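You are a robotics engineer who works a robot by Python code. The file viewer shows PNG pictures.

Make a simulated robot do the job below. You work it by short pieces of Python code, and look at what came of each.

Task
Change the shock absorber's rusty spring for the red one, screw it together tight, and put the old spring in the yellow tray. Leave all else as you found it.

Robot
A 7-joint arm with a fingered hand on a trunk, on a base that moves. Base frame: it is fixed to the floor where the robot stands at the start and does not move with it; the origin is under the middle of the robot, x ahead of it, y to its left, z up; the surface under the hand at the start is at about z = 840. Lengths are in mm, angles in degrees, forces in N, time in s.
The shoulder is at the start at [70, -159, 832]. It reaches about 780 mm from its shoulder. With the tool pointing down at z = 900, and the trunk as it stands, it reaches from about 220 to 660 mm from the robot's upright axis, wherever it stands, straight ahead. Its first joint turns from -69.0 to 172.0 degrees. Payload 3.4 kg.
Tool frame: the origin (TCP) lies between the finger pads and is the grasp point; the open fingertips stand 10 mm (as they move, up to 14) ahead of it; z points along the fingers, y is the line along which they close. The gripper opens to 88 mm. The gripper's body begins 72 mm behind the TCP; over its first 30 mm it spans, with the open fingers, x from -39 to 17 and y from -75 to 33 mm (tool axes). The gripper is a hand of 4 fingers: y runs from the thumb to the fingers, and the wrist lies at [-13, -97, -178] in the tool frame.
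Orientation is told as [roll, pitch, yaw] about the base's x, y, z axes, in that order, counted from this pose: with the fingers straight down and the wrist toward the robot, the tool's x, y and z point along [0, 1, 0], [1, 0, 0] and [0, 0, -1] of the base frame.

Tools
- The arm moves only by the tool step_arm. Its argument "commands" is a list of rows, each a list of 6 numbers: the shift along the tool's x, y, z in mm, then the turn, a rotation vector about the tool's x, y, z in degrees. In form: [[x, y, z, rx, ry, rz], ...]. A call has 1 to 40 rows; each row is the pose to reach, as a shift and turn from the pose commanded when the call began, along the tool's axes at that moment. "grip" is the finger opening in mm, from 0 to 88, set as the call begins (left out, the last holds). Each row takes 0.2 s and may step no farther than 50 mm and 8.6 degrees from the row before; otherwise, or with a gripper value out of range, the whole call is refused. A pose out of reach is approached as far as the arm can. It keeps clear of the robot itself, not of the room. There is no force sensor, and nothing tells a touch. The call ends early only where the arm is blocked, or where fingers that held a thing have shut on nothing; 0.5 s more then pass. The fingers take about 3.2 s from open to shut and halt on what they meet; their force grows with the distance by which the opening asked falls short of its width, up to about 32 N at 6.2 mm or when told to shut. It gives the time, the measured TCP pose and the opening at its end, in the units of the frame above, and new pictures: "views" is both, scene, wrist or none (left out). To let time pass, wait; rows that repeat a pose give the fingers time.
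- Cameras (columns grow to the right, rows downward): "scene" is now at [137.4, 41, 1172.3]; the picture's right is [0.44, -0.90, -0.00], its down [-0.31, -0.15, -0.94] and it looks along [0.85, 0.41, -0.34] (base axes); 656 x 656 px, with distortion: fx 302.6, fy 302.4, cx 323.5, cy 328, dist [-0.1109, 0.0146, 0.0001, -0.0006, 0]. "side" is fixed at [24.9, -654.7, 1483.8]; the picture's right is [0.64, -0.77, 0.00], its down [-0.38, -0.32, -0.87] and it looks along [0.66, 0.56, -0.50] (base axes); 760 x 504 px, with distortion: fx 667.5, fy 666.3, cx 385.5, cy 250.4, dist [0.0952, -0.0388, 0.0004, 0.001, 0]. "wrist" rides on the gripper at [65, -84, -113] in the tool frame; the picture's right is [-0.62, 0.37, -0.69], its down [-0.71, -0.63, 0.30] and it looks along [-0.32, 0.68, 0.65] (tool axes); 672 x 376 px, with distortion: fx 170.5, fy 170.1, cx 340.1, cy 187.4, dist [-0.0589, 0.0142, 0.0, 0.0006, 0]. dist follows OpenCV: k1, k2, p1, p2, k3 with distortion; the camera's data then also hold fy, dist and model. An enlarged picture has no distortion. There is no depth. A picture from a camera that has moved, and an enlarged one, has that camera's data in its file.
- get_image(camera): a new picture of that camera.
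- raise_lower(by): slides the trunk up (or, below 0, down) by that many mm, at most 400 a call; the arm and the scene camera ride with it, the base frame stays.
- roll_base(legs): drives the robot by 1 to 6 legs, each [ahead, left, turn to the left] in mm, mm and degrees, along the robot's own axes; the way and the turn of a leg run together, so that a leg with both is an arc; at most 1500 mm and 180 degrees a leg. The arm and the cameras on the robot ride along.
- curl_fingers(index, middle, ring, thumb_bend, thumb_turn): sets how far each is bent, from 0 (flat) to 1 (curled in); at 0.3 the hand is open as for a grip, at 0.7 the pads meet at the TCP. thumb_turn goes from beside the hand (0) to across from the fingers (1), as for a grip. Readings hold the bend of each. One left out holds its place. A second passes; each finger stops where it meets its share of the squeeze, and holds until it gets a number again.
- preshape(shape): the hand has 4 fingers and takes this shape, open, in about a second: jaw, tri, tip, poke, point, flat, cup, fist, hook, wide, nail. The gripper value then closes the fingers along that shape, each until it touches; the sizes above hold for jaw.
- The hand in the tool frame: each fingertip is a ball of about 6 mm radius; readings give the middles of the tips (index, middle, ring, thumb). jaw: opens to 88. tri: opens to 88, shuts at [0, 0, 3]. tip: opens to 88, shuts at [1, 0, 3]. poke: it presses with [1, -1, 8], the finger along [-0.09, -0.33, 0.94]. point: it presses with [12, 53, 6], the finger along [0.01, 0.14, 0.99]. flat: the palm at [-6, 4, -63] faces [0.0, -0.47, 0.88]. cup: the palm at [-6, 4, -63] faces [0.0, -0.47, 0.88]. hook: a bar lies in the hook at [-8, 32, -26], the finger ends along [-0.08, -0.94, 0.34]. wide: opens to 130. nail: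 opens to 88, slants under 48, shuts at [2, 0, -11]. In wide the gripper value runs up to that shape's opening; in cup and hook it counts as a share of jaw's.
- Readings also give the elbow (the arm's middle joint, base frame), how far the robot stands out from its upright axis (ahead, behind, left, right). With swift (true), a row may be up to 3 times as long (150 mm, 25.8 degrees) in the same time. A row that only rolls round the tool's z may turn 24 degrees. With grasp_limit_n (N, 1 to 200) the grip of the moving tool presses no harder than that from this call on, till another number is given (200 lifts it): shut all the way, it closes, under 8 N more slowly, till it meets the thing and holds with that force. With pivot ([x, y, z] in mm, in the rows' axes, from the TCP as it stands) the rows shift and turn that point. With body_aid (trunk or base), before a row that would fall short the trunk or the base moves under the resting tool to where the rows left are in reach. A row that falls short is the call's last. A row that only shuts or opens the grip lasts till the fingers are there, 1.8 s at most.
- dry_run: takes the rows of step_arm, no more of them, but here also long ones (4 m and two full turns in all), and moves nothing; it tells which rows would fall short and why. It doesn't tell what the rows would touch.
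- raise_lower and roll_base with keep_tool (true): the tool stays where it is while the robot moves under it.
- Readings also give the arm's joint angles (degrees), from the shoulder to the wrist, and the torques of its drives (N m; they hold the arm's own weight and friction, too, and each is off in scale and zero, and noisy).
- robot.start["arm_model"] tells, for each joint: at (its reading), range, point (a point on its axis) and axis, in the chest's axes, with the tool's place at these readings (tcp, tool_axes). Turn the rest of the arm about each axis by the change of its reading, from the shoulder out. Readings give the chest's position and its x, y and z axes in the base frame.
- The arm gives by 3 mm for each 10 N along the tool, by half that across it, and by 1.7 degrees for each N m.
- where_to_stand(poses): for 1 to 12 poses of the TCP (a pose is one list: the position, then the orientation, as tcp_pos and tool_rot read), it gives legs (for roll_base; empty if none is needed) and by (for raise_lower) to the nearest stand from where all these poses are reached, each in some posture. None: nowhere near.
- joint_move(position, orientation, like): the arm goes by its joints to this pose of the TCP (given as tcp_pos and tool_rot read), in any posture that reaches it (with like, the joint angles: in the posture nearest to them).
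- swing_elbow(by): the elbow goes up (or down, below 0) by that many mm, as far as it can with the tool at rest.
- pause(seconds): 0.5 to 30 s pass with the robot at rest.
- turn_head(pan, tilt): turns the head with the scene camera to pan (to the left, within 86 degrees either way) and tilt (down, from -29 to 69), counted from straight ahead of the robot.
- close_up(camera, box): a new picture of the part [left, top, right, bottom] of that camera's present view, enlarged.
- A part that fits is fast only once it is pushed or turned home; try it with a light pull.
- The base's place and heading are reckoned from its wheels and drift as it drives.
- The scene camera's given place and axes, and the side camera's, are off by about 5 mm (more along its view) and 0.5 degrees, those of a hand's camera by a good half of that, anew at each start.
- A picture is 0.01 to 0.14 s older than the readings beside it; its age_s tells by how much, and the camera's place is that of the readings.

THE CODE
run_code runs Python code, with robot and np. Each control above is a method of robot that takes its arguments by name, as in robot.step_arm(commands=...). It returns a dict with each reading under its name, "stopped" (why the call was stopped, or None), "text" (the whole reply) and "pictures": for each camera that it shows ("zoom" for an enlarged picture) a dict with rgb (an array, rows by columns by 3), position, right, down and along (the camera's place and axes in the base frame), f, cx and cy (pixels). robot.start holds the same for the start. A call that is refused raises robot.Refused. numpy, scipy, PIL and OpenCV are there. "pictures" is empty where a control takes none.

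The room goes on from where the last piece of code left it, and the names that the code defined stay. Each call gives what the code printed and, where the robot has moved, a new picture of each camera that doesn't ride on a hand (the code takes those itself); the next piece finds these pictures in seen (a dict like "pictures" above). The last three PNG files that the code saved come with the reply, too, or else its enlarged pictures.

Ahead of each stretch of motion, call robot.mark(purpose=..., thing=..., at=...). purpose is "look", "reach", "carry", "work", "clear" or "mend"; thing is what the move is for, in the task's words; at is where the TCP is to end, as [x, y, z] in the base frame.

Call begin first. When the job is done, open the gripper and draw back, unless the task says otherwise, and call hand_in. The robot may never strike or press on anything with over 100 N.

Request:
begin()

```text
The code runs in /workdir/runs/start0.
time: 0.0
tcp_pos: [513.4, -195.3, 1096.6]
tool_rot: [0.1, 0.0, 0.1]
width: 87.3
shape: jaw
bend: [0.3, 0.3, 0.3, 0.3, 0.97]
fingertips: [[5.7, 48.9, 1.9], [-8.6, 50.3, 3.6], [-23.1, 49.9, -0.1], [0.1, -49.9, 1.2]]
joint angles: [158.1, -1.1, -20.3, 33.6, 17.9, -89.3, -10.1]
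joint torques: [8.28, -0.76, -0.19, -3.52, 0.1, 0.44, -0.04]
elbow: [200.2, -162.7, 1083.4]
trunk travel left (down, up): [-455.0, 385.0]
robot x, y, heading: [-0.9, -3.4, -0.1]
stands out: [578.0, 225.0, 227.0, 248.0]
chest position: [1.0, -0.8, 831.7]
chest axes: [[1.0, 0.0, -0.0005], [0.0, 1.0, 0.0009], [0.0005, -0.0009, 1.0]]
head pan, tilt: [25.8, 20.1]
at 0 s; pictures: scene, side
```

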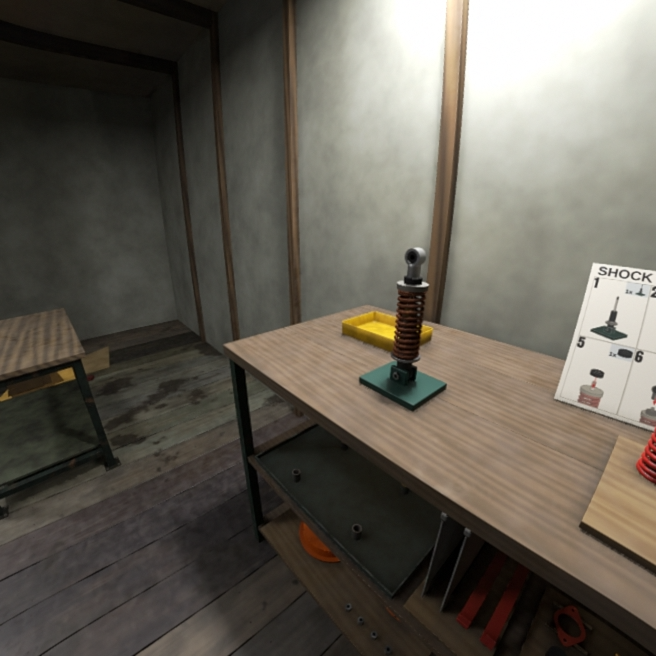

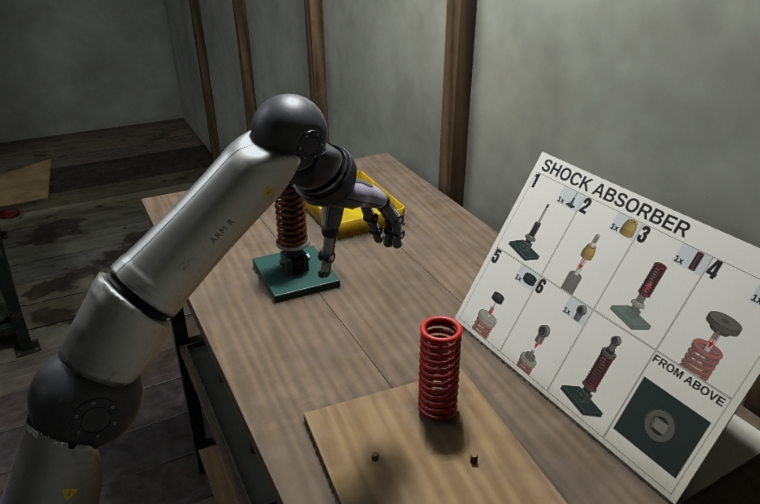

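```python
from PIL import Image
import json
print(robot.start.keys())
print(robot.start['arm_model'])
def save(p,name):
    Image.fromarray(p['rgb']).save(name)
def cu(cam,box,name):
    r=robot.close_up(camera=cam,box=box)
    p=r['pictures']['zoom']; save(p,name); return p
z1=cu('side',[450,140,760,504],'z1.png')
z2=cu('scene',[320,235,500,415],'z2.png')
z3=cu('scene',[380,240,450,310],'z3.png')
print({k:v for k,v in z1.items() if k!='rgb'}, z1['rgb'].shape)
print({k:v for k,v in robot.start['pictures']['scene'].items() if k!='rgb'})
```

```text
dict_keys(['stopped', 'text', 'time', 'tcp_pos', 'tool_rot', 'width', 'shape', 'bend', 'fingertips', 'joint angles', 'joint torques', 'elbow', 'trunk travel left (down, up)', 'robot x, y, heading', 'stands out', 'chest position', 'chest axes', 'head pan, tilt', 'pictures', 'arm_model'])
{'at': [158.11, -1.1, -20.31, 33.55, 17.92, -89.31, -10.12], 'range': [[-66.0, 170.0], [-23.0, 147.0], [-147.0, 147.0], [2.0, 144.0], [-164.0, 164.0], [-115.0, 115.0], [-172.0, 172.0]], 'point': [[69.6, -91.4, 0.4], [69.6, -158.1, 0.4], [100.9, -156.4, 78.3], [198.7, -162.4, 250.2], [257.9, -170.2, 327.6], [415.5, -205.0, 443.7], [448.7, -205.0, 399.8]], 'axis': [[0.0, -1.0, 0.0009], [0.9281, -0.0003, -0.3724], [0.3723, 0.02, 0.9279], [0.3154, 0.9375, -0.1468], [0.7927, -0.1753, 0.5839], [-0.1396, -0.9845, -0.1059], [0.6028, 0.0004, -0.7979]], 'slides': [False, False, False, False, False, False, False], 'tcp': [512.6, -192.4, 266.0], 'tool_axes': [[-0.0006, 1.0, 0.0], [1.0, 0.0006, 0.0013], [0.0013, 0.0, -1.0]]}
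{'position': array([  24.9, -654.7, 1483.8]), 'right': array([ 0.6421, -0.7667,  0.    ]), 'down': array([-0.3822, -0.3201, -0.8669]), 'along': array([ 0.6646,  0.5566, -0.4985]), 'f': 933.5, 'cx': 227.7, 'cy': 154.1, 'age_s': 0.092} (505, 760, 3)
{'position': array([ 137.4,   41. , 1172.3]), 'right': array([ 0.4358, -0.9001, -0.001 ]), 'down': array([-0.3097, -0.1489, -0.9391]), 'along': array([ 0.8451,  0.4096, -0.3437]), 'f': 302.6, 'cx': 323.5, 'cy': 328.0, 'fy': 302.4, 'dist': array([-1.109e-01,  1.460e-02,  1.000e-04, -6.000e-04,  0.000e+00]), 'model': 'radial', 'age_s': 0.069}
at 0 s; pictures: z1.png, z2.png, z3.png
```

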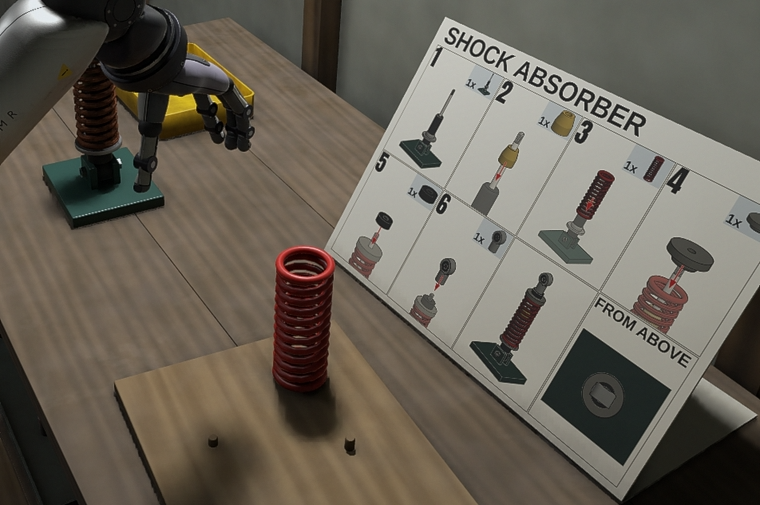

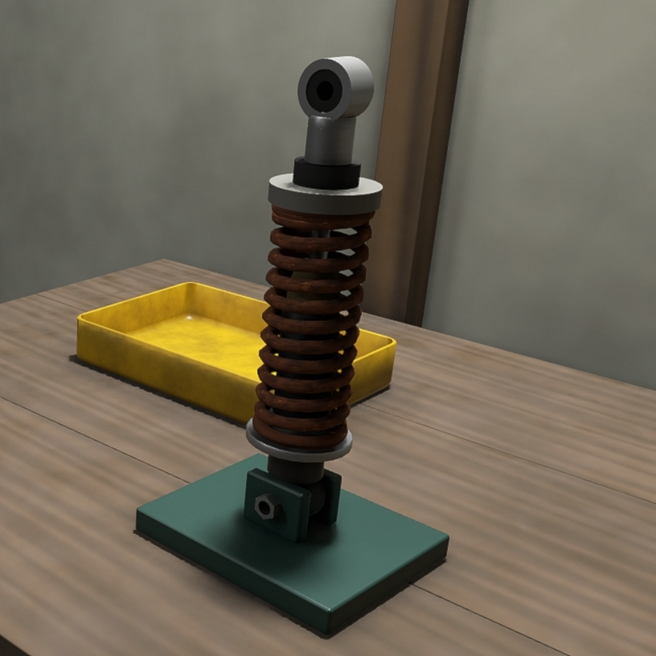

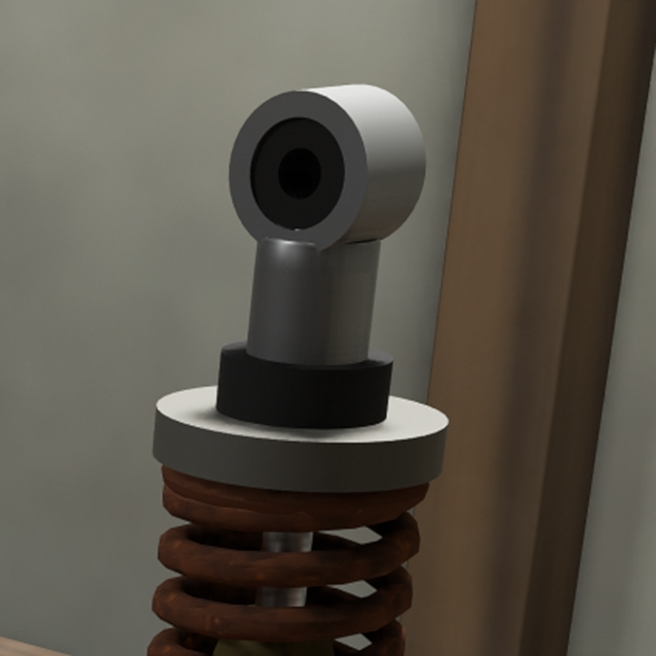

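```python
z1=cu('side',[460,250,600,390],'z1.png')
z2=cu('side',[640,250,760,400],'z2.png')
z3=cu('side',[600,350,740,490],'z3.png')
```

```text
at 0 s; pictures: z1.png, z2.png, z3.png
```

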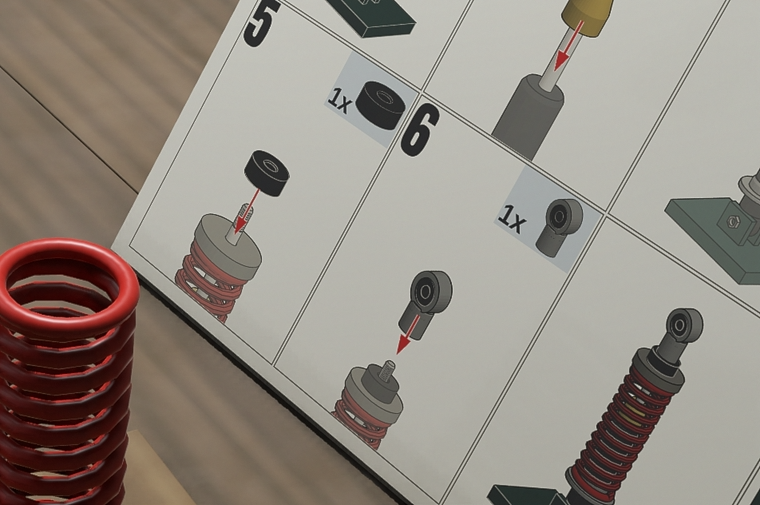

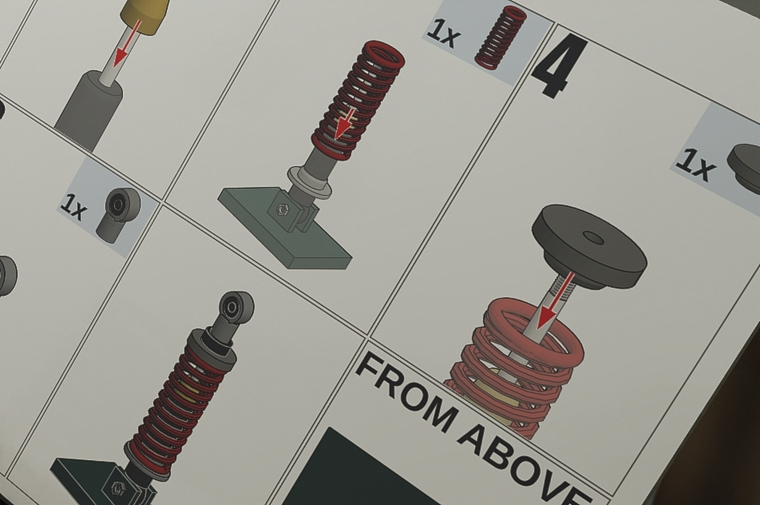

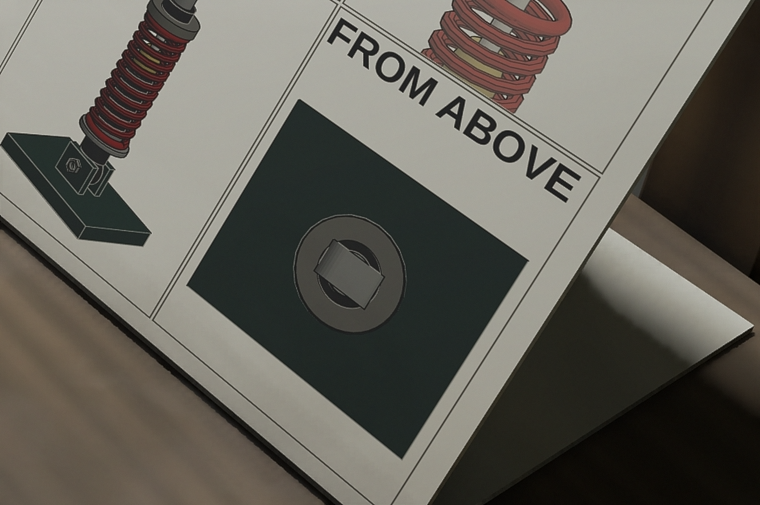

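```python
z4=cu('side',[495,170,655,310],'z1.png')
z5=cu('side',[290,300,570,504],'z2.png')
w=robot.get_image(camera='wrist')['pictures']['wrist']; save(w,'z3.png')
print({k:v for k,v in w.items() if k!='rgb'})
```

```text
{'position': array([ 430.2, -128.8, 1210.4]), 'right': array([ 0.369 , -0.622 ,  0.6906]), 'down': array([-0.63  , -0.7137, -0.3062]), 'along': array([ 0.6834, -0.3221, -0.6552]), 'f': 170.5, 'cx': 340.1, 'cy': 187.4, 'fy': 170.1, 'dist': array([-0.0589,  0.0142,  0.    ,  0.0006,  0.    ]), 'model': 'radial', 'age_s': 0.077}
at 0 s; pictures: z1.png, z2.png, z3.png
```

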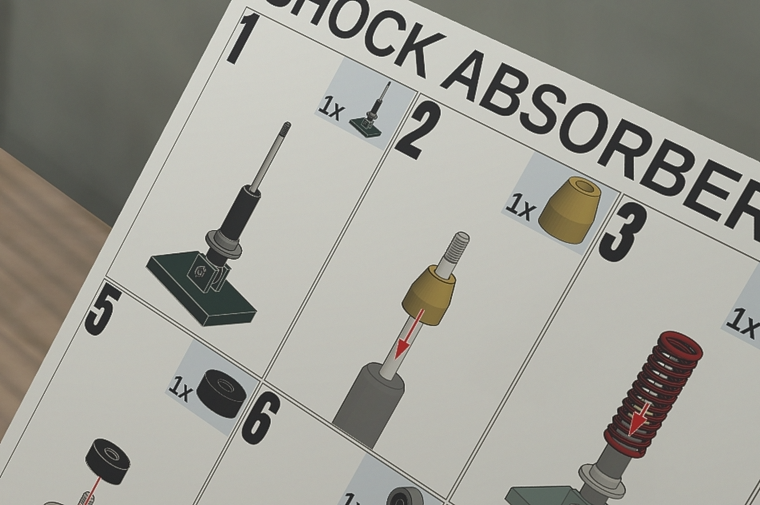

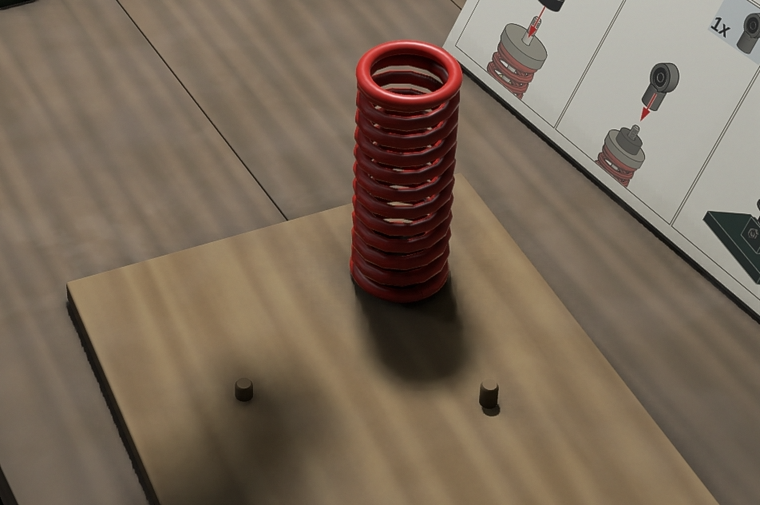

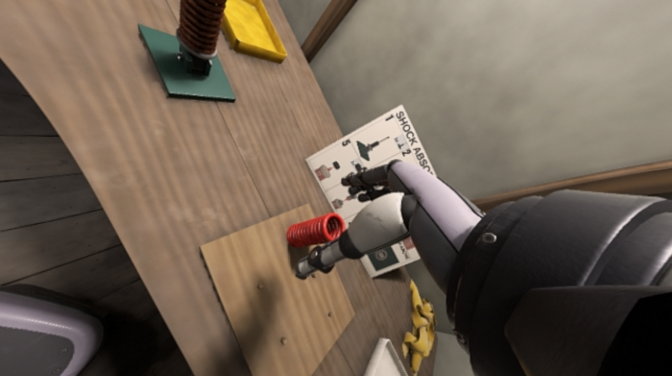

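```python
import cv2
from scipy.spatial.transform import Rotation as Rot
from scipy.optimize import least_squares
np.set_printoptions(precision=2,suppress=True,linewidth=160)
def ray(p,u,v):
    f=p['f'];fy=p.get('fy',f)
    if 'dist' in p:
        K=np.array([[f,0,p['cx']],[0,fy,p['cy']],[0,0,1.]])
        x,y=cv2.undistortPointsIter(np.array([[[u,v]]],float),K,np.array(p['dist']),None,None,(3,100,1e-9))[0,0]
    else:
        x,y=(u-p['cx'])/f,(v-p['cy'])/fy
    d=np.array(p['right'])*x+np.array(p['down'])*y+np.array(p['along'])
    return np.array(p['position'],float),d/np.linalg.norm(d)
def onz(p,u,v,z):
    o,d=ray(p,u,v); return o+d*(z-o[2])/d[2]
def proj(p,X):
    X=np.atleast_2d(np.array(X,float))-p['position']
    c=np.stack([X@p['right'],X@p['down'],X@p['along']],1)
    f=p['f'];fy=p.get('fy',f)
    K=np.array([[f,0,p['cx']],[0,fy,p['cy']],[0,0,1.]])
    return cv2.projectPoints(c,np.zeros(3),np.zeros(3),K,np.array(p.get('dist',np.zeros(5)),float))[0][:,0]
def tri(*obs):
    A=np.zeros((3,3));b=np.zeros(3);R=[]
    for p,u,v in obs:
        o,d=ray(p,u,v);M=np.eye(3)-np.outer(d,d);A+=M;b+=M@o;R.append((o,M))
    X=np.linalg.solve(A,b)
    return X,[float(np.linalg.norm(M@(X-o))) for o,M in R]
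w1=cu('wrist',[190,190,380,376],'z1.png')
w2=cu('wrist',[120,0,300,120],'z2.png')
s1=cu('scene',[320,235,500,415],'tmp.png')
d1=cu('side',[230,165,430,310],'z3.png')
import os; os.remove('tmp.png')
```

```text
at 0 s; pictures: z1.png, z2.png, z3.png
```

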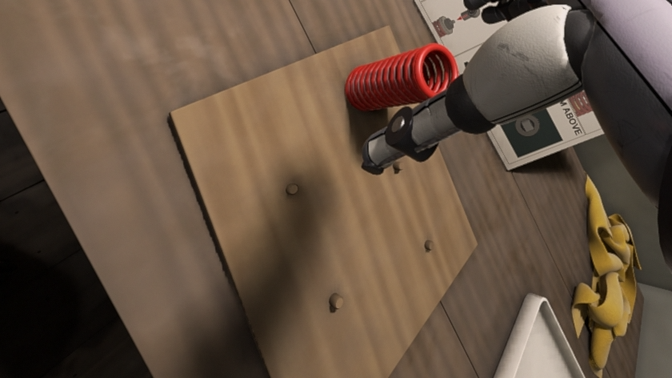

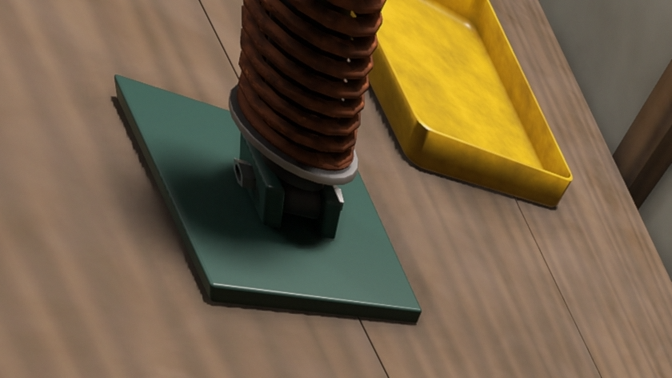

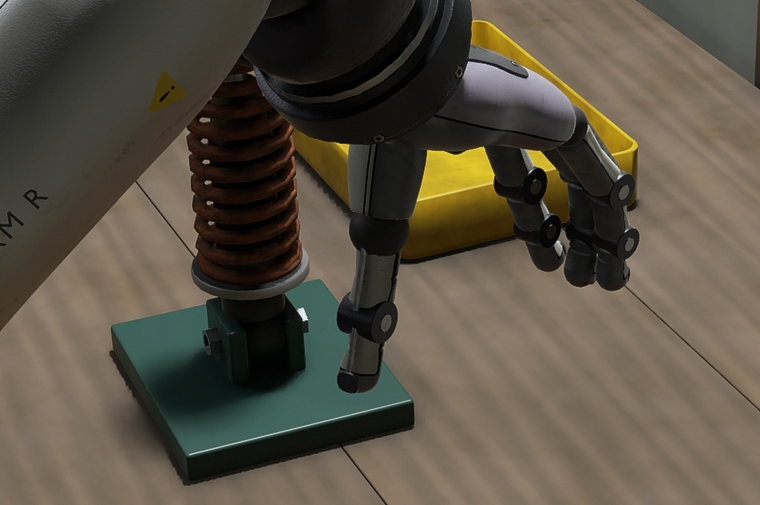

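```python
print('base L',tri((s1,136,508),(d1,111,326),(w2,115,75)))
print('base N',tri((s1,329,612),(d1,187,457),(w2,211,288)))
print('base R',tri((s1,449,537),(d1,413,402),(w2,421,311)))
print('nut',tri((s1,263,507),(d1,207,343),(w2,238,173)))
print('tray far',tri((s1,190,283),(d1,480,21)))
print('tray R',tri((s1,396,341),(d1,636,145),(w2,572,178)))
print('board c',tri((z5,67,284),(w1,170,113)))
print('peg1',tri((z5,244,383),(w1,293,189)))
print('spring top',tri((z5,409,73),(w1,437,72)))
for z in (850,855,860):
    print(z,[onz(w1,*q,z) for q in [(290,190),(396,166),(428,246),(335,302)]],[onz(z5,*q,z) for q in [(244,397),(488,403),(400,268)]])
```

```text
base L (array([685.52, 221.92, 851.5 ]), [0.14840318302673844, 1.4058026289005818, 1.4944887748576663])
base N (array([626.1 ,  94.82, 851.57]), [0.3356059952781476, 1.0722633070279384, 1.0074422840604076])
base R (array([734.63,  45.65, 851.16]), [1.1312493296032482, 0.7593134675457831, 1.7469370474875214])
nut (array([686.55, 145.07, 870.18]), [0.32855594433274293, 1.309332244658954, 1.4790610510052415])
tray far (array([1078.16,  306.95,  876.38]), [0.9363575883706986, 0.936357588370705])
tray R (array([995.55, 110.05, 877.45]), [1.3297076426455121, 1.0566292240469448, 2.2619051691942125])
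board c (array([ 467.  , -141.86,  847.38]), [0.4214391883395679, 0.42143918833963123])
peg1 (array([ 469.28, -265.69,  856.03]), [0.04064900480547006, 0.040649004805543947])
spring top (array([ 589.5 , -272.79,  980.21]), [0.053972127948211095, 0.0539721279483208])
850 [array([ 468.02, -266.04,  850.  ]), array([ 543.18, -361.33,  850.  ]), array([ 496.38, -451.08,  850.  ]), array([ 417.11, -366.09,  850.  ])] [array([ 466.71, -267.89,  850.  ]), array([ 540.78, -362.31,  850.  ]), array([ 589.6 , -273.33,  850.  ])]
855 [array([ 467.49, -264.13,  855.  ]), array([ 541.61, -358.1 ,  855.  ]), array([ 495.46, -446.61,  855.  ]), array([ 417.29, -362.79,  855.  ])] [array([ 463.22, -270.94,  855.  ]), array([ 536.71, -364.62,  855.  ]), array([ 585.15, -276.34,  855.  ])]
860 [array([ 466.97, -262.23,  860.  ]), array([ 540.04, -354.88,  860.  ]), array([ 494.54, -442.14,  860.  ]), array([ 417.47, -359.5 ,  860.  ])] [array([ 459.74, -274.  ,  860.  ]), array([ 532.64, -366.92,  860.  ]), array([ 580.69, -279.35,  860.  ])]
at 0 s; pictures: none, as the robot has not moved
```

```python
S0=robot.start['pictures']['scene'];D0=robot.start['pictures']['side']
print('table edge',[onz(S0,*q,839) for q in [(224,345),(430,485),(655,628)]],[onz(D0,*q,839) for q in [(141,199),(210,350),(282,503),(386,153)]])
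print('tray',[onz(s1,*q,877) for q in [(77,317),(190,283),(396,341)]],onz(w2,420,127,877))
AX=np.array([710.,134.])
def onplane(p,u,v,ax):
    o,d=ray(p,u,v); n=np.r_[ax-o[:2],0];n/=np.linalg.norm(n)
    t=(np.r_[ax,0]-o)@n/(d@n);X=o+t*d
    return np.array([(X[:2]-ax)@np.array([n[1],-n[0]]),X[2]])
s2=cu('scene',[385,242,440,297],'z1.png')
s3=cu('scene',[382,280,437,335],'z2.png')
s4=cu('scene',[378,335,433,390],'z3.png')
```

```text
table edge [array([710.66, 629.53, 839.  ]), array([463.93,  39.62, 839.  ]), array([ 369.48, -183.96,  839.  ])] [array([712.69, 626.08, 839.  ]), array([477.73,  74.6 , 839.  ]), array([ 356.99, -220.1 ,  839.  ]), array([1274.32,  390.04,  839.  ])]
tray [array([938.55, 366.71, 877.  ]), array([1079.05,  307.51,  877.  ]), array([995.35, 108.81, 877.  ])] [849.52 168.43 877.  ]
at 0 s; pictures: z1.png, z2.png, z3.png
```

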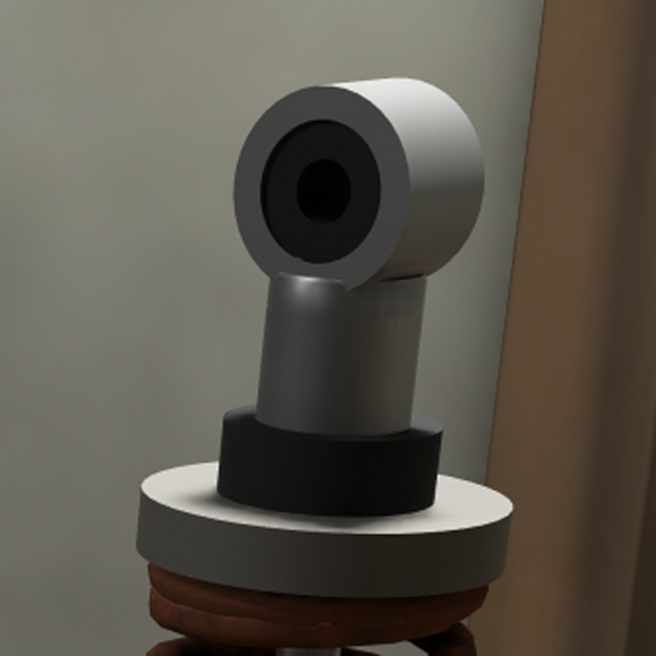

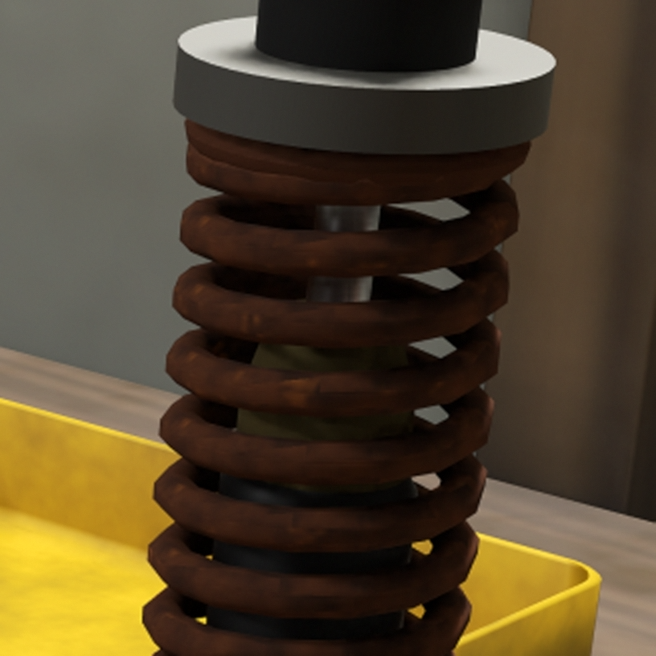

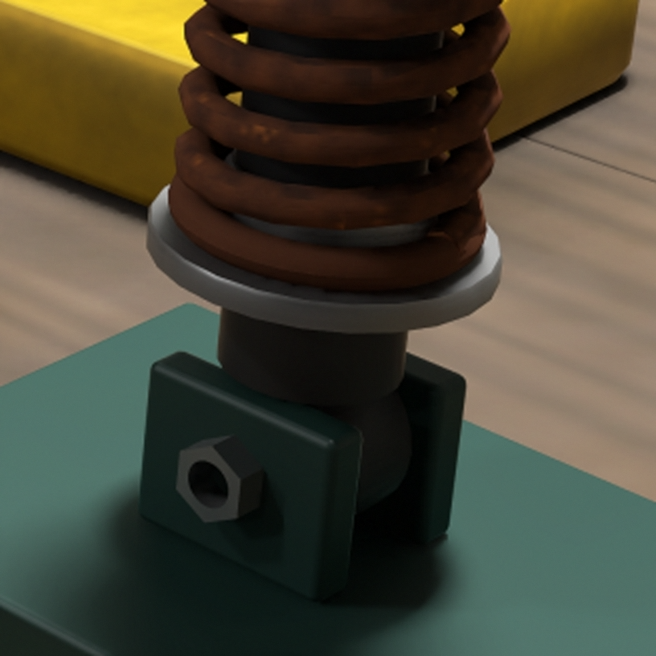

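```python
for nm,p,a,b in [('eye top',s2,(328,86),(398,78)),('shank top',s2,(271,277),(427,281)),('shank bot',s2,(256,416),(411,425)),('washer top',s2,(224,416),(443,430)),('washer bot',s2,(217,490),(436,503)),
  ('seat top',s2,(140,487),(513,509)),('seat bot',s2,(136,546),(505,570)),('rod',s3,(313,207),(380,209)),('bump',s3,(238,430),(413,430)),('body top',s3,(222,478),(416,488)),('spring',s3,(174,293),(509,300)),('lower seat',s4,(148,215),(502,250))]:
    A=onplane(p,*a,AX);B=onplane(p,*b,AX);print(nm,A,B,'w',round(B[0]-A[0],1),'c',(A+B)/2)
print('eye face',onplane(s2,234,190,AX),onplane(s2,409,195,AX),onplane(s2,484,180,AX),onplane(s2,322,190,AX))
SP=np.array([589.5,-273.])
print('red',onplane(z5,357,72,SP),onplane(z5,463,76,SP),onplane(z5,350,262,SP),onplane(z5,451,268,SP))
P1=np.array([468.,-266.5]);P2=np.array([542,-362.])
print('peg1',onplane(z5,235,384,P1),onplane(z5,253,383,P1),onplane(z5,244,396,P1))
print('peg2',onplane(z5,480,385,P2),onplane(z5,499,386,P2),onplane(z5,488,402,P2))
AM=robot.start['arm_model']
def fk(q,allp=False):
    R=np.eye(3);t=np.zeros(3);pts=[]
    for i in range(7):
        a=np.array(AM['axis'][i]);a=a/np.linalg.norm(a);p=np.array(AM['point'][i])
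        pts.append(R@p+t)
        Ri=Rot.from_rotvec(a*np.radians(q[i]-AM['at'][i])).as_matrix()
        t=t+R@(p-Ri@p);R=R@Ri
    out=(R@np.array(AM['tcp'])+t,R@np.array(AM['tool_axes']).T)
    return out+(pts,) if allp else out
print(fk([0]*7,True))
print(robot.where_to_stand(poses=[[710,134,1090,0,0,-25],[710,134,1090,0,0,90],[710,134,1200,0,0,0],[590,-273,970,0,0,-25],[468,-266,870,0,0,-25]])['text'])
```

```text
eye top [  -3.99 1122.54] [   6.42 1124.01] w 10.4 c [   1.21 1123.27]
shank top [  -9.88 1092.58] [  14.08 1092.9 ] w 24.0 c [   2.1  1092.74]
shank bot [ -10.15 1070.15] [  14.07 1069.94] w 24.2 c [   1.96 1070.05]
washer top [ -15.2  1069.89] [  19.06 1069.39] w 34.3 c [   1.93 1069.64]
washer bot [ -15.23 1057.67] [  19.26 1057.52] w 34.5 c [   2.02 1057.6 ]
seat top [ -27.61 1057.46] [  31.15 1057.24] w 58.8 c [   1.77 1057.35]
seat bot [ -27.45 1047.54] [  31.07 1047.22] w 58.5 c [   1.81 1047.38]
rod [  -3.77 1031.54] [   6.75 1031.96] w 10.5 c [   1.49 1031.75]
bump [-12.32 992.41] [ 15.69 994.96] w 28.0 c [  1.69 993.68]
body top [-14.2 983.7] [ 17.2  984.93] w 31.4 c [  1.5  984.32]
spring [ -24.7  1015.31] [  28.3 1018.3] w 53.0 c [   1.8  1016.81]
lower seat [-28.81 910.48] [ 31.35 911.74] w 60.2 c [  1.27 911.11]
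eye face [ -16.86 1106.07] [   9.94 1106.17] [  20.92 1108.84] [  -3.33 1106.51]
red [-26.27 978.88] [ 26.74 980.44] [-26.76 851.64] [ 27.63 852.52]
peg1 [ -4.16 857.06] [  4.7  857.53] [  0.2  848.66]
peg2 [ -4.97 860.19] [  4.2  861.28] [ -0.37 849.39]
(array([  40.29, -146.19, -771.9 ]), array([[-0. ,  0.8, -0.6],
       [ 1. , -0. , -0. ],
       [-0. , -0.6, -0.8]]), [array([ 69.6, -91.4,   0.4]), array([  69.58, -158.1 ,    0.52]), array([  69.58, -158.16,  -83.45]), array([  41.14, -158.35, -279.26]), array([  69.76, -158.43, -372.74]), array([  69.86, -158.56, -571.55]), array([  69.91, -158.63, -626.59])])
legs: [[225.0, 225.0, 0.0]]
by: 300.0
at 0 s; pictures: scene, side
```

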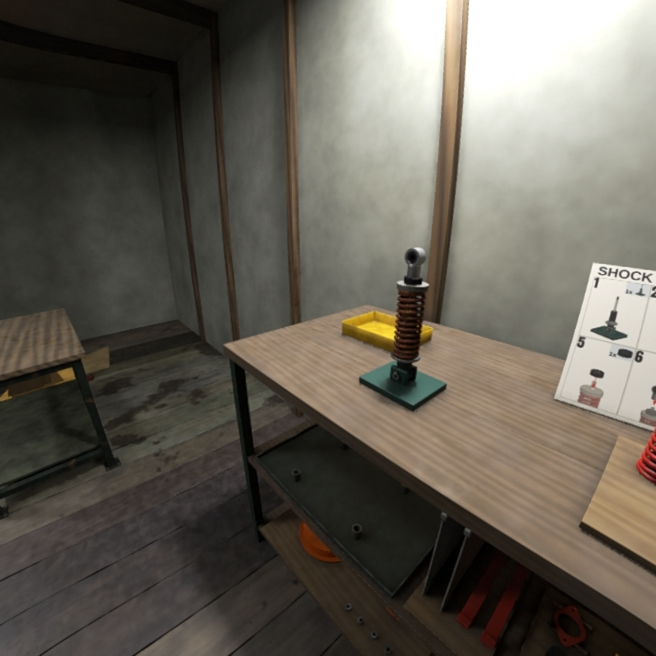

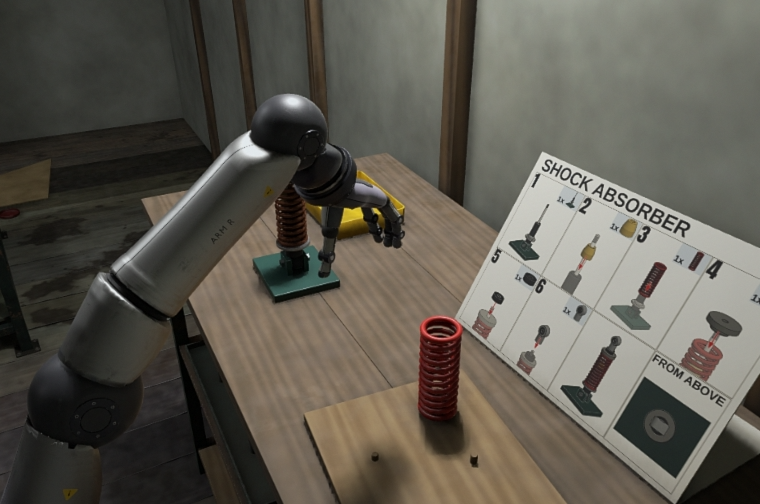

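```python
R0=np.array([[0,1,0],[1,0,0],[0,0,-1.]]).T
def Rt(r,p,y): return Rot.from_euler('xyz',[r,p,y],degrees=True).as_matrix()@R0
def rpy(R): return Rot.from_matrix(R@R0.T).as_euler('xyz',degrees=True)
LIM=np.array(AM['range'])
_A=[np.array(a)/np.linalg.norm(a) for a in AM['axis']];_P=[np.array(p) for p in AM['point']]
def rod(a,t):
    K=np.array([[0,-a[2],a[1]],[a[2],0,-a[0]],[-a[1],a[0],0]]);return np.eye(3)+np.sin(t)*K+(1-np.cos(t))*K@K
def fkj(q):
    R=np.eye(3);t=np.zeros(3);ps=[];ax=[]
    for i in range(7):
        ps.append(R@_P[i]+t);ax.append(R@_A[i])
        Ri=rod(_A[i],np.radians(q[i]-AM['at'][i]));t=t+R@(_P[i]-Ri@_P[i]);R=R@Ri
    p=R@np.array(AM['tcp'])+t;ax=np.array(ax);ps=np.array(ps)
    J=np.vstack([np.cross(ax,p-ps).T/300,ax.T])
    return p,R@np.array(AM['tool_axes']).T,J,ps
def ik(p,R,q0,n=40):
    q=np.array(q0,float);mid=LIM.mean(1);hw=(LIM[:,1]-LIM[:,0])/2
    for k in range(n):
        pp,RR,J,ps=fkj(q)
        e=np.r_[(p-pp)/300,Rot.from_matrix(R@RR.T).as_rotvec()]
        Jp=J.T@np.linalg.inv(J@J.T+1e-3*np.eye(6))
        g=-0.25*((q-mid)/hw)**5 if k<n-6 else np.zeros(7)
        dq=Jp@e+(np.eye(7)-Jp@J)@g
        m=np.abs(dq).max()
        if m>0.3:dq*=0.3/m
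        q=np.clip(q+np.degrees(dq),LIM[:,0],LIM[:,1])
    return q,np.linalg.norm(e)*300,ps[3]
U=np.array([np.cos(np.radians(-22.7)),np.sin(np.radians(-22.7))]);V=np.array([-U[1],U[0]])
for (u,v,up) in [(90,480,300),(90,480,370),(50,480,370)]:
    b=np.r_[u*U+v*V,832+up];print('stand',b)
    q0,e,el=ik(np.array([710,133,1107])-b,Rt(0,0,-24),AM['at'],150)
    for rng in (range(-24,190,30),range(-24,-215,-30)):
        q=q0
        for y in rng:
            q,e,el=ik(np.array([710,133,1107])-b,Rt(0,0,y),q);print(' ',y,q.round(),round(e),(el+b).round())
    for nm,p,y in [('tray',[950,230,965],0),('red',[590,-273,970],-30),('top',[710,133,1230],20),('park',[600,20,850],20)]:
        q,e,el=ik(np.array(p)-b,Rt(0,0,y),q0,80);print(' ',nm,q.round(),round(e),(el+b).round())
```

```text
stand [ 268.26  408.09 1132.  ]
  -24 [170. -18. -29. 122.  41. -27. -29.] 22 [ 409.  321. 1395.]
  6 [166. -15. -40. 118.  65. -48. -79.] 0 [ 426.  307. 1394.]
  36 [ 158.  -10.  -45.  108.   64.  -69. -104.] 0 [ 460.  277. 1384.]
  66 [ 157.    3.  -37.   94.   48.  -80. -118.] 0 [ 468.  216. 1380.]
  96 [ 157.   25.  -13.   81.   16.  -88. -119.] 0 [ 461.  126. 1353.]
  126 [ 144.   44.   26.   70.  -18. -105. -119.] 0 [ 483.   66. 1288.]
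  156 [ 138.   38.   31.   66.  -27. -115. -145.] 13 [ 510.   90. 1287.]
  186 [ 140.   32.   29.   70.  -38. -115. -172.] 29 [ 515.  112. 1301.]
  -24 [170. -18. -29. 122.  41. -27. -29.] 22 [ 409.  321. 1395.]
  -54 [170. -16. -18. 118. -12. -32.  50.] 28 [ 412.  316. 1396.]
  -84 [169.  -3.  -6. 108. -39. -60.  99.] 0 [ 420.  260. 1401.]
  -114 [159.  -4.  -8.  95. -29. -79. 117.] 0 [ 464.  266. 1383.]
  -144 [148. -10. -21.  81. -10. -94. 128.] 0 [ 509.  287. 1353.]
  -174 [ 137.  -11.  -36.   70.   10. -109.  143.] 0 [ 545.  287. 1319.]
  -204 [ 132.   -7.  -45.   66.   28. -115.  166.] 17 [ 559.  267. 1305.]
  tray [124.   4.  -1.  64.   4. -23.  -7.] 0 [ 586.  232. 1264.]
  red [127.  42. -73.  66.  85. -57. -83.] 0 [ 496.   44. 1239.]
  top [161. -19. -56.  95.  62. -80. -77.] 0 [ 440.  317. 1386.]
  park [ 127.   20.  -51.  118.   99.  -62. -155.] 0 [ 553.  134. 1271.]
stand [ 268.26  408.09 1202.  ]
  -24 [169.  -6. -22. 128.  40.  -9. -31.] 0 [ 418.  271. 1471.]
  6 [170.   6. -26. 124.  55. -22. -81.] 2 [ 411.  208. 1471.]
  36 [ 156.   -2.  -38.  113.   66.  -56. -113.] 0 [ 470.  240. 1450.]
  66 [ 154.    9.  -32.  100.   47.  -69. -123.] 0 [ 481.  190. 1437.]
  96 [ 153.   30.  -10.   87.   11.  -77. -121.] 0 [ 472.  104. 1402.]
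  126 [ 138.   48.   27.   76.  -23.  -96. -121.] 0 [ 487.   50. 1332.]
  156 [ 130.   44.   37.   73.  -34. -109. -142.] 0 [ 515.   68. 1323.]
  186 [ 130.   41.   40.   77.  -47. -114. -165.] 0 [ 524.   81. 1328.]
  -24 [169.  -6. -22. 128.  40.  -9. -31.] 0 [ 418.  271. 1471.]
  -54 [164. -18. -19. 124.  -9. -19.  53.] 0 [ 437.  329. 1453.]
  -84 [162.  -3.  -6. 114. -43. -49. 109.] 0 [ 453.  263. 1459.]
  -114 [153.  -4.  -7. 101. -31. -69. 124.] 0 [ 490.  264. 1438.]
  -144 [143.  -9. -18.  87. -10. -84. 133.] 0 [ 527.  284. 1407.]
  -174 [133. -11. -34.  77.  12. -98. 145.] 0 [ 558.  289. 1373.]
  -204 [ 126.  -10.  -47.   73.   33. -109.  162.] 0 [ 576.  279. 1349.]
  tray [115.   3.  -2.  62.   9. -16. -11.] 0 [ 603.  234. 1295.]
  red [125.  49. -61.  64.  82. -47. -89.] 0 [ 482.   23. 1286.]
  top [162. -17. -49. 107.  64. -68. -86.] 0 [ 441.  313. 1457.]
  park [ 148.   57.  -39.  111.   83.  -24. -166.] 0 [ 428.    5. 1307.]
stand [ 231.36  423.52 1202.  ]
  -24 [162.  -4. -23. 118.  34. -11. -24.] 0 [ 410.  274. 1461.]
  6 [166.  13. -22. 114.  38. -20. -66.] 0 [ 392.  191. 1458.]
  36 [ 157.   11.  -29.  103.   52.  -48. -101.] 0 [ 430.  199. 1443.]
  66 [ 150.   18.  -25.   88.   38.  -67. -114.] 0 [ 453.  167. 1417.]
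  96 [ 144.   37.    2.   73.    3.  -82. -115.] 0 [ 457.   99. 1366.]
  126 [ 128.   42.   30.   60.  -20. -102. -126.] 0 [ 486.   88. 1318.]
  156 [ 123.   37.   37.   55.  -33. -114. -151.] 0 [ 511.  112. 1310.]
  186 [ 123.   35.   41.   61.  -49. -115. -172.] 20 [ 515.  122. 1315.]
  -24 [162.  -4. -23. 118.  34. -11. -24.] 0 [ 410.  274. 1461.]
  -54 [157. -16. -22. 115.  -7. -21.  50.] 0 [ 431.  331. 1443.]
  -84 [155.  -4.  -9. 104. -39. -50. 103.] 0 [ 445.  278. 1443.]
  -114 [146.  -3.  -9.  90. -29. -71. 120.] 0 [ 481.  273. 1419.]
  -144 [135.  -7. -22.  74.  -8. -89. 130.] 0 [ 518.  288. 1380.]
  -174 [ 124.   -7.  -38.   61.   15. -105.  145.] 0 [ 546.  283. 1339.]
  -204 [ 118.   -3.  -49.   55.   36. -115.  167.] 3 [ 557.  261. 1319.]
  tray [104.   5.  -1.  40.   6. -28.  -9.] 0 [ 578.  241. 1243.]
  red [127.  57. -46.  51.  57. -40. -72.] 0 [ 422.   21. 1269.]
  top [157. -12. -48.  97.  63. -67. -82.] 0 [ 427.  302. 1451.]
  park [ 157.   68.  -34.  103.   40.  -12. -129.] 0 [ 357.   -0. 1275.]
at 0 s; pictures: none, as the robot has not moved
```

```python
robot.mark(purpose='look',thing='floor in front of the shock absorber',at=[513,-195,1097])
r=robot.turn_head(pan=55,tilt=55)
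p=r['pictures']['scene'];im=p['rgb'].copy()
for a in np.radians(np.arange(0,360,6)):
    q=proj(p,[246+230*np.cos(a),407+230*np.sin(a),0])[0];cv2.circle(im,tuple(int(x) for x in q),2,(0,255,0),-1)
Image.fromarray(im).save('z1.png')
```

```text
at 1 s; pictures: scene, side, z1.png
```

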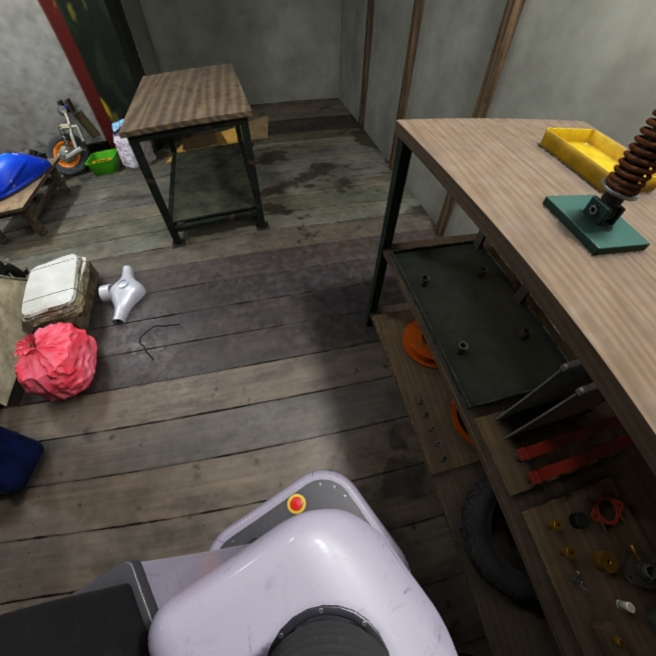

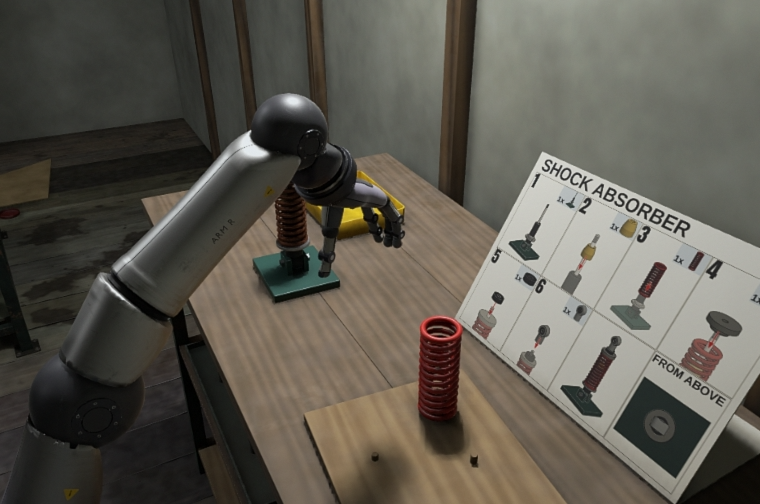

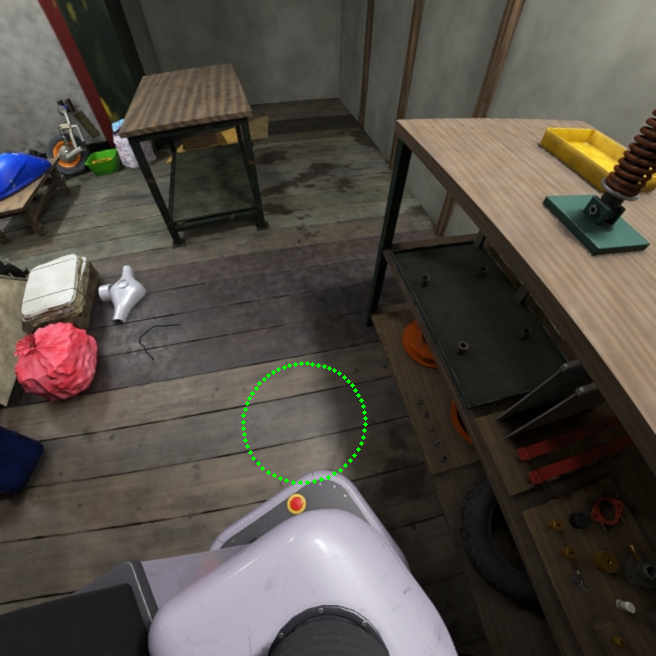

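```python
for z in (200,250,300,350):
    print(z,[onz(p,*q,z).round() for q in [(218,538),(260,505),(305,474),(325,470),(350,482),(380,522),(405,560)]])
print([ (onz(p,*q,z)[:2]@U).round() for q,z in [((369,323),0),((374,320),120),((430,472),120),((480,640),120),((397,122),839),((655,478),839)]])
```

```text
200 [array([-149.,  196.,  200.]), array([-16., 206., 200.]), array([130., 205., 200.]), array([183., 181., 200.]), array([221., 115., 200.]), array([224., -13., 200.]), array([ 219., -120.,  200.])]
250 [array([-136.,  189.,  250.]), array([-10., 198., 250.]), array([128., 197., 250.]), array([178., 175., 250.]), array([214., 112., 250.]), array([217.,  -9., 250.]), array([ 212., -111.,  250.])]
300 [array([-123.,  181.,  300.]), array([ -4., 190., 300.]), array([126., 189., 300.]), array([173., 168., 300.]), array([207., 109., 300.]), array([210.,  -5., 300.]), array([ 205., -101.,  300.])]
350 [array([-110.,  174.,  350.]), array([  2., 182., 350.]), array([124., 181., 350.]), array([168., 162., 350.]), array([200., 106., 350.]), array([203.,  -1., 350.]), array([198., -91., 350.])]
[np.float64(438.0), np.float64(423.0), np.float64(419.0), np.float64(397.0), np.float64(411.0), np.float64(377.0)]
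at 1 s; pictures: none, as the robot has not moved
```

```python
def show(r):
    global last
    last=r
    print('t',r['time'],'stop',r['stopped'],'tcp',r['tcp_pos'],'rot',r['tool_rot'],'w',r['width'],'\n  q',r['joint angles'],'tau',r['joint torques'],'\n  tips',r['fingertips'],'bend',r['bend'],'trunk',r['trunk travel left (down, up)'],'base',r['robot x, y, heading'])
robot.mark(purpose='reach',thing="shock absorber's top eye",at=[755,214,1450])
show(robot.raise_lower(by=355))
show(robot.roll_base(legs=[[242,412,0]]))
r=robot.turn_head(pan=-34,tilt=47);show(r)
print(r['text'])
```

```text
t 6.2 stop None tcp [513.4, -194.1, 1450.6] rot [0.2, 0.0, 0.1] w 87.7 
  q [158.2, -1.2, -20.5, 33.9, 18.1, -89.2, -10.2] tau [7.99, -0.94, -0.45, -3.82, 0.16, 0.38, -0.09] 
  tips [[5.7, 48.9, 1.9], [-8.6, 50.3, 3.6], [-23.1, 49.9, -0.1], [0.1, -49.9, 1.2]] bend [0.3, 0.3, 0.3, 0.3, 0.97] trunk [-810.0, 30.0] base [-0.9, -3.4, -0.1]
t 9.2 stop None tcp [751.2, 225.0, 1451.5] rot [0.1, -0.1, 0.7] w 87.7 
  q [158.1, -1.1, -20.5, 33.6, 18.1, -89.3, -10.2] tau [8.26, -0.67, -0.14, -3.38, 0.13, 0.49, -0.06] 
  tips [[5.7, 48.9, 1.9], [-8.6, 50.3, 3.6], [-23.1, 49.9, -0.1], [0.1, -49.9, 1.2]] bend [0.3, 0.3, 0.3, 0.3, 0.97] trunk [-810.0, 30.0] base [240.4, 416.0, 0.6]
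t 11.3 stop None tcp [754.0, 226.7, 1452.5] rot [0.0, 0.0, 0.7] w 87.7 
  q [158.1, -1.1, -20.5, 33.6, 18.1, -89.3, -10.2] tau [8.19, -0.89, -0.2, -3.52, 0.09, 0.43, -0.05] 
  tips [[5.7, 48.9, 1.9], [-8.6, 50.3, 3.6], [-23.1, 49.9, -0.1], [0.1, -49.9, 1.2]] bend [0.3, 0.3, 0.3, 0.3, 0.97] trunk [-810.0, 30.0] base [240.5, 416.1, 0.6]
time: 11.3
tcp_pos: [754.0, 226.7, 1452.5]
tool_rot: [0.0, 0.0, 0.7]
width: 87.7
shape: jaw
bend: [0.3, 0.3, 0.3, 0.3, 0.97]
fingertips: [[5.7, 48.9, 1.9], [-8.6, 50.3, 3.6], [-23.1, 49.9, -0.1], [0.1, -49.9, 1.2]]
joint angles: [158.1, -1.1, -20.5, 33.6, 18.1, -89.3, -10.2]
joint torques: [8.19, -0.89, -0.2, -3.52, 0.09, 0.43, -0.05]
elbow: [440.2, 251.8, 1437.6]
trunk travel left (down, up): [-810.0, 30.0]
robot x, y, heading: [240.5, 416.1, 0.6]
stands out: [578.0, 257.0, 258.0, 259.0]
chest position: [237.1, 413.5, 1186.8]
chest axes: [[0.9999, 0.0125, -0.0005], [-0.0125, 0.9999, 0.0009], [0.0005, -0.0009, 1.0]]
head pan, tilt: [-33.9, 47.0]
at 11 s; pictures: scene, side
```

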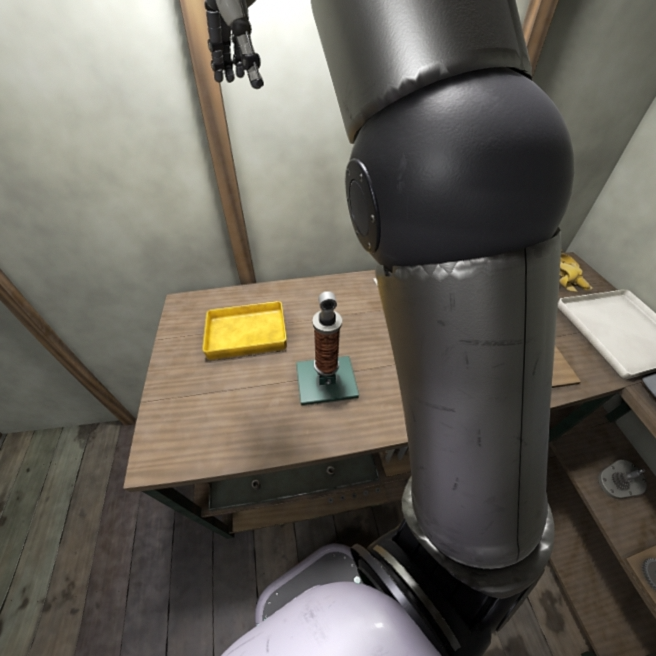

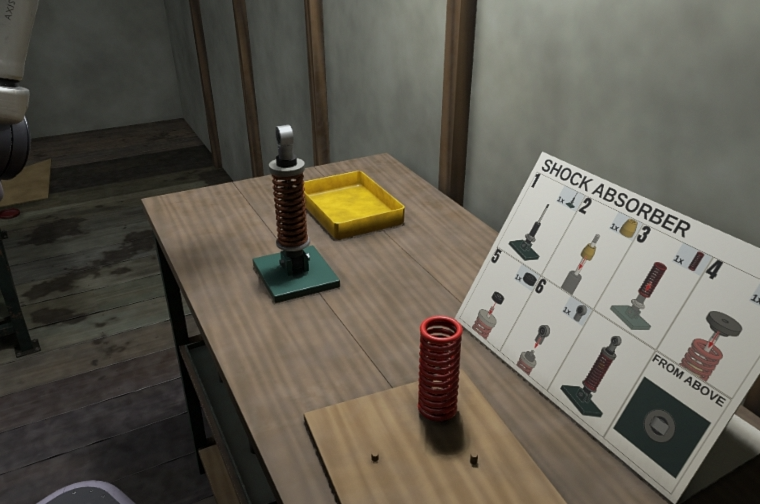

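```python
BS=[300,280,355,335]; BD=[225,105,351,189]
a1=cu('scene',BS,'z1.png')
b1=cu('side',BD,'z2.png')
w=robot.get_image(camera='wrist')['pictures']['wrist']; save(w,'z3.png')
print(proj(w,[710,133,1107]))
print({k:v for k,v in a1.items() if k!='rgb'})
```

```text
[[250.84 286.47]]
{'position': array([ 356.7,  368.4, 1484.7]), 'right': array([-0.55, -0.84, -0.  ]), 'down': array([-0.61,  0.4 , -0.68]), 'along': array([ 0.57, -0.37, -0.73]), 'f': 3591.4, 'cx': 280.2, 'cy': 572.9, 'age_s': 0.088}
at 11 s; pictures: z1.png, z2.png, z3.png
```

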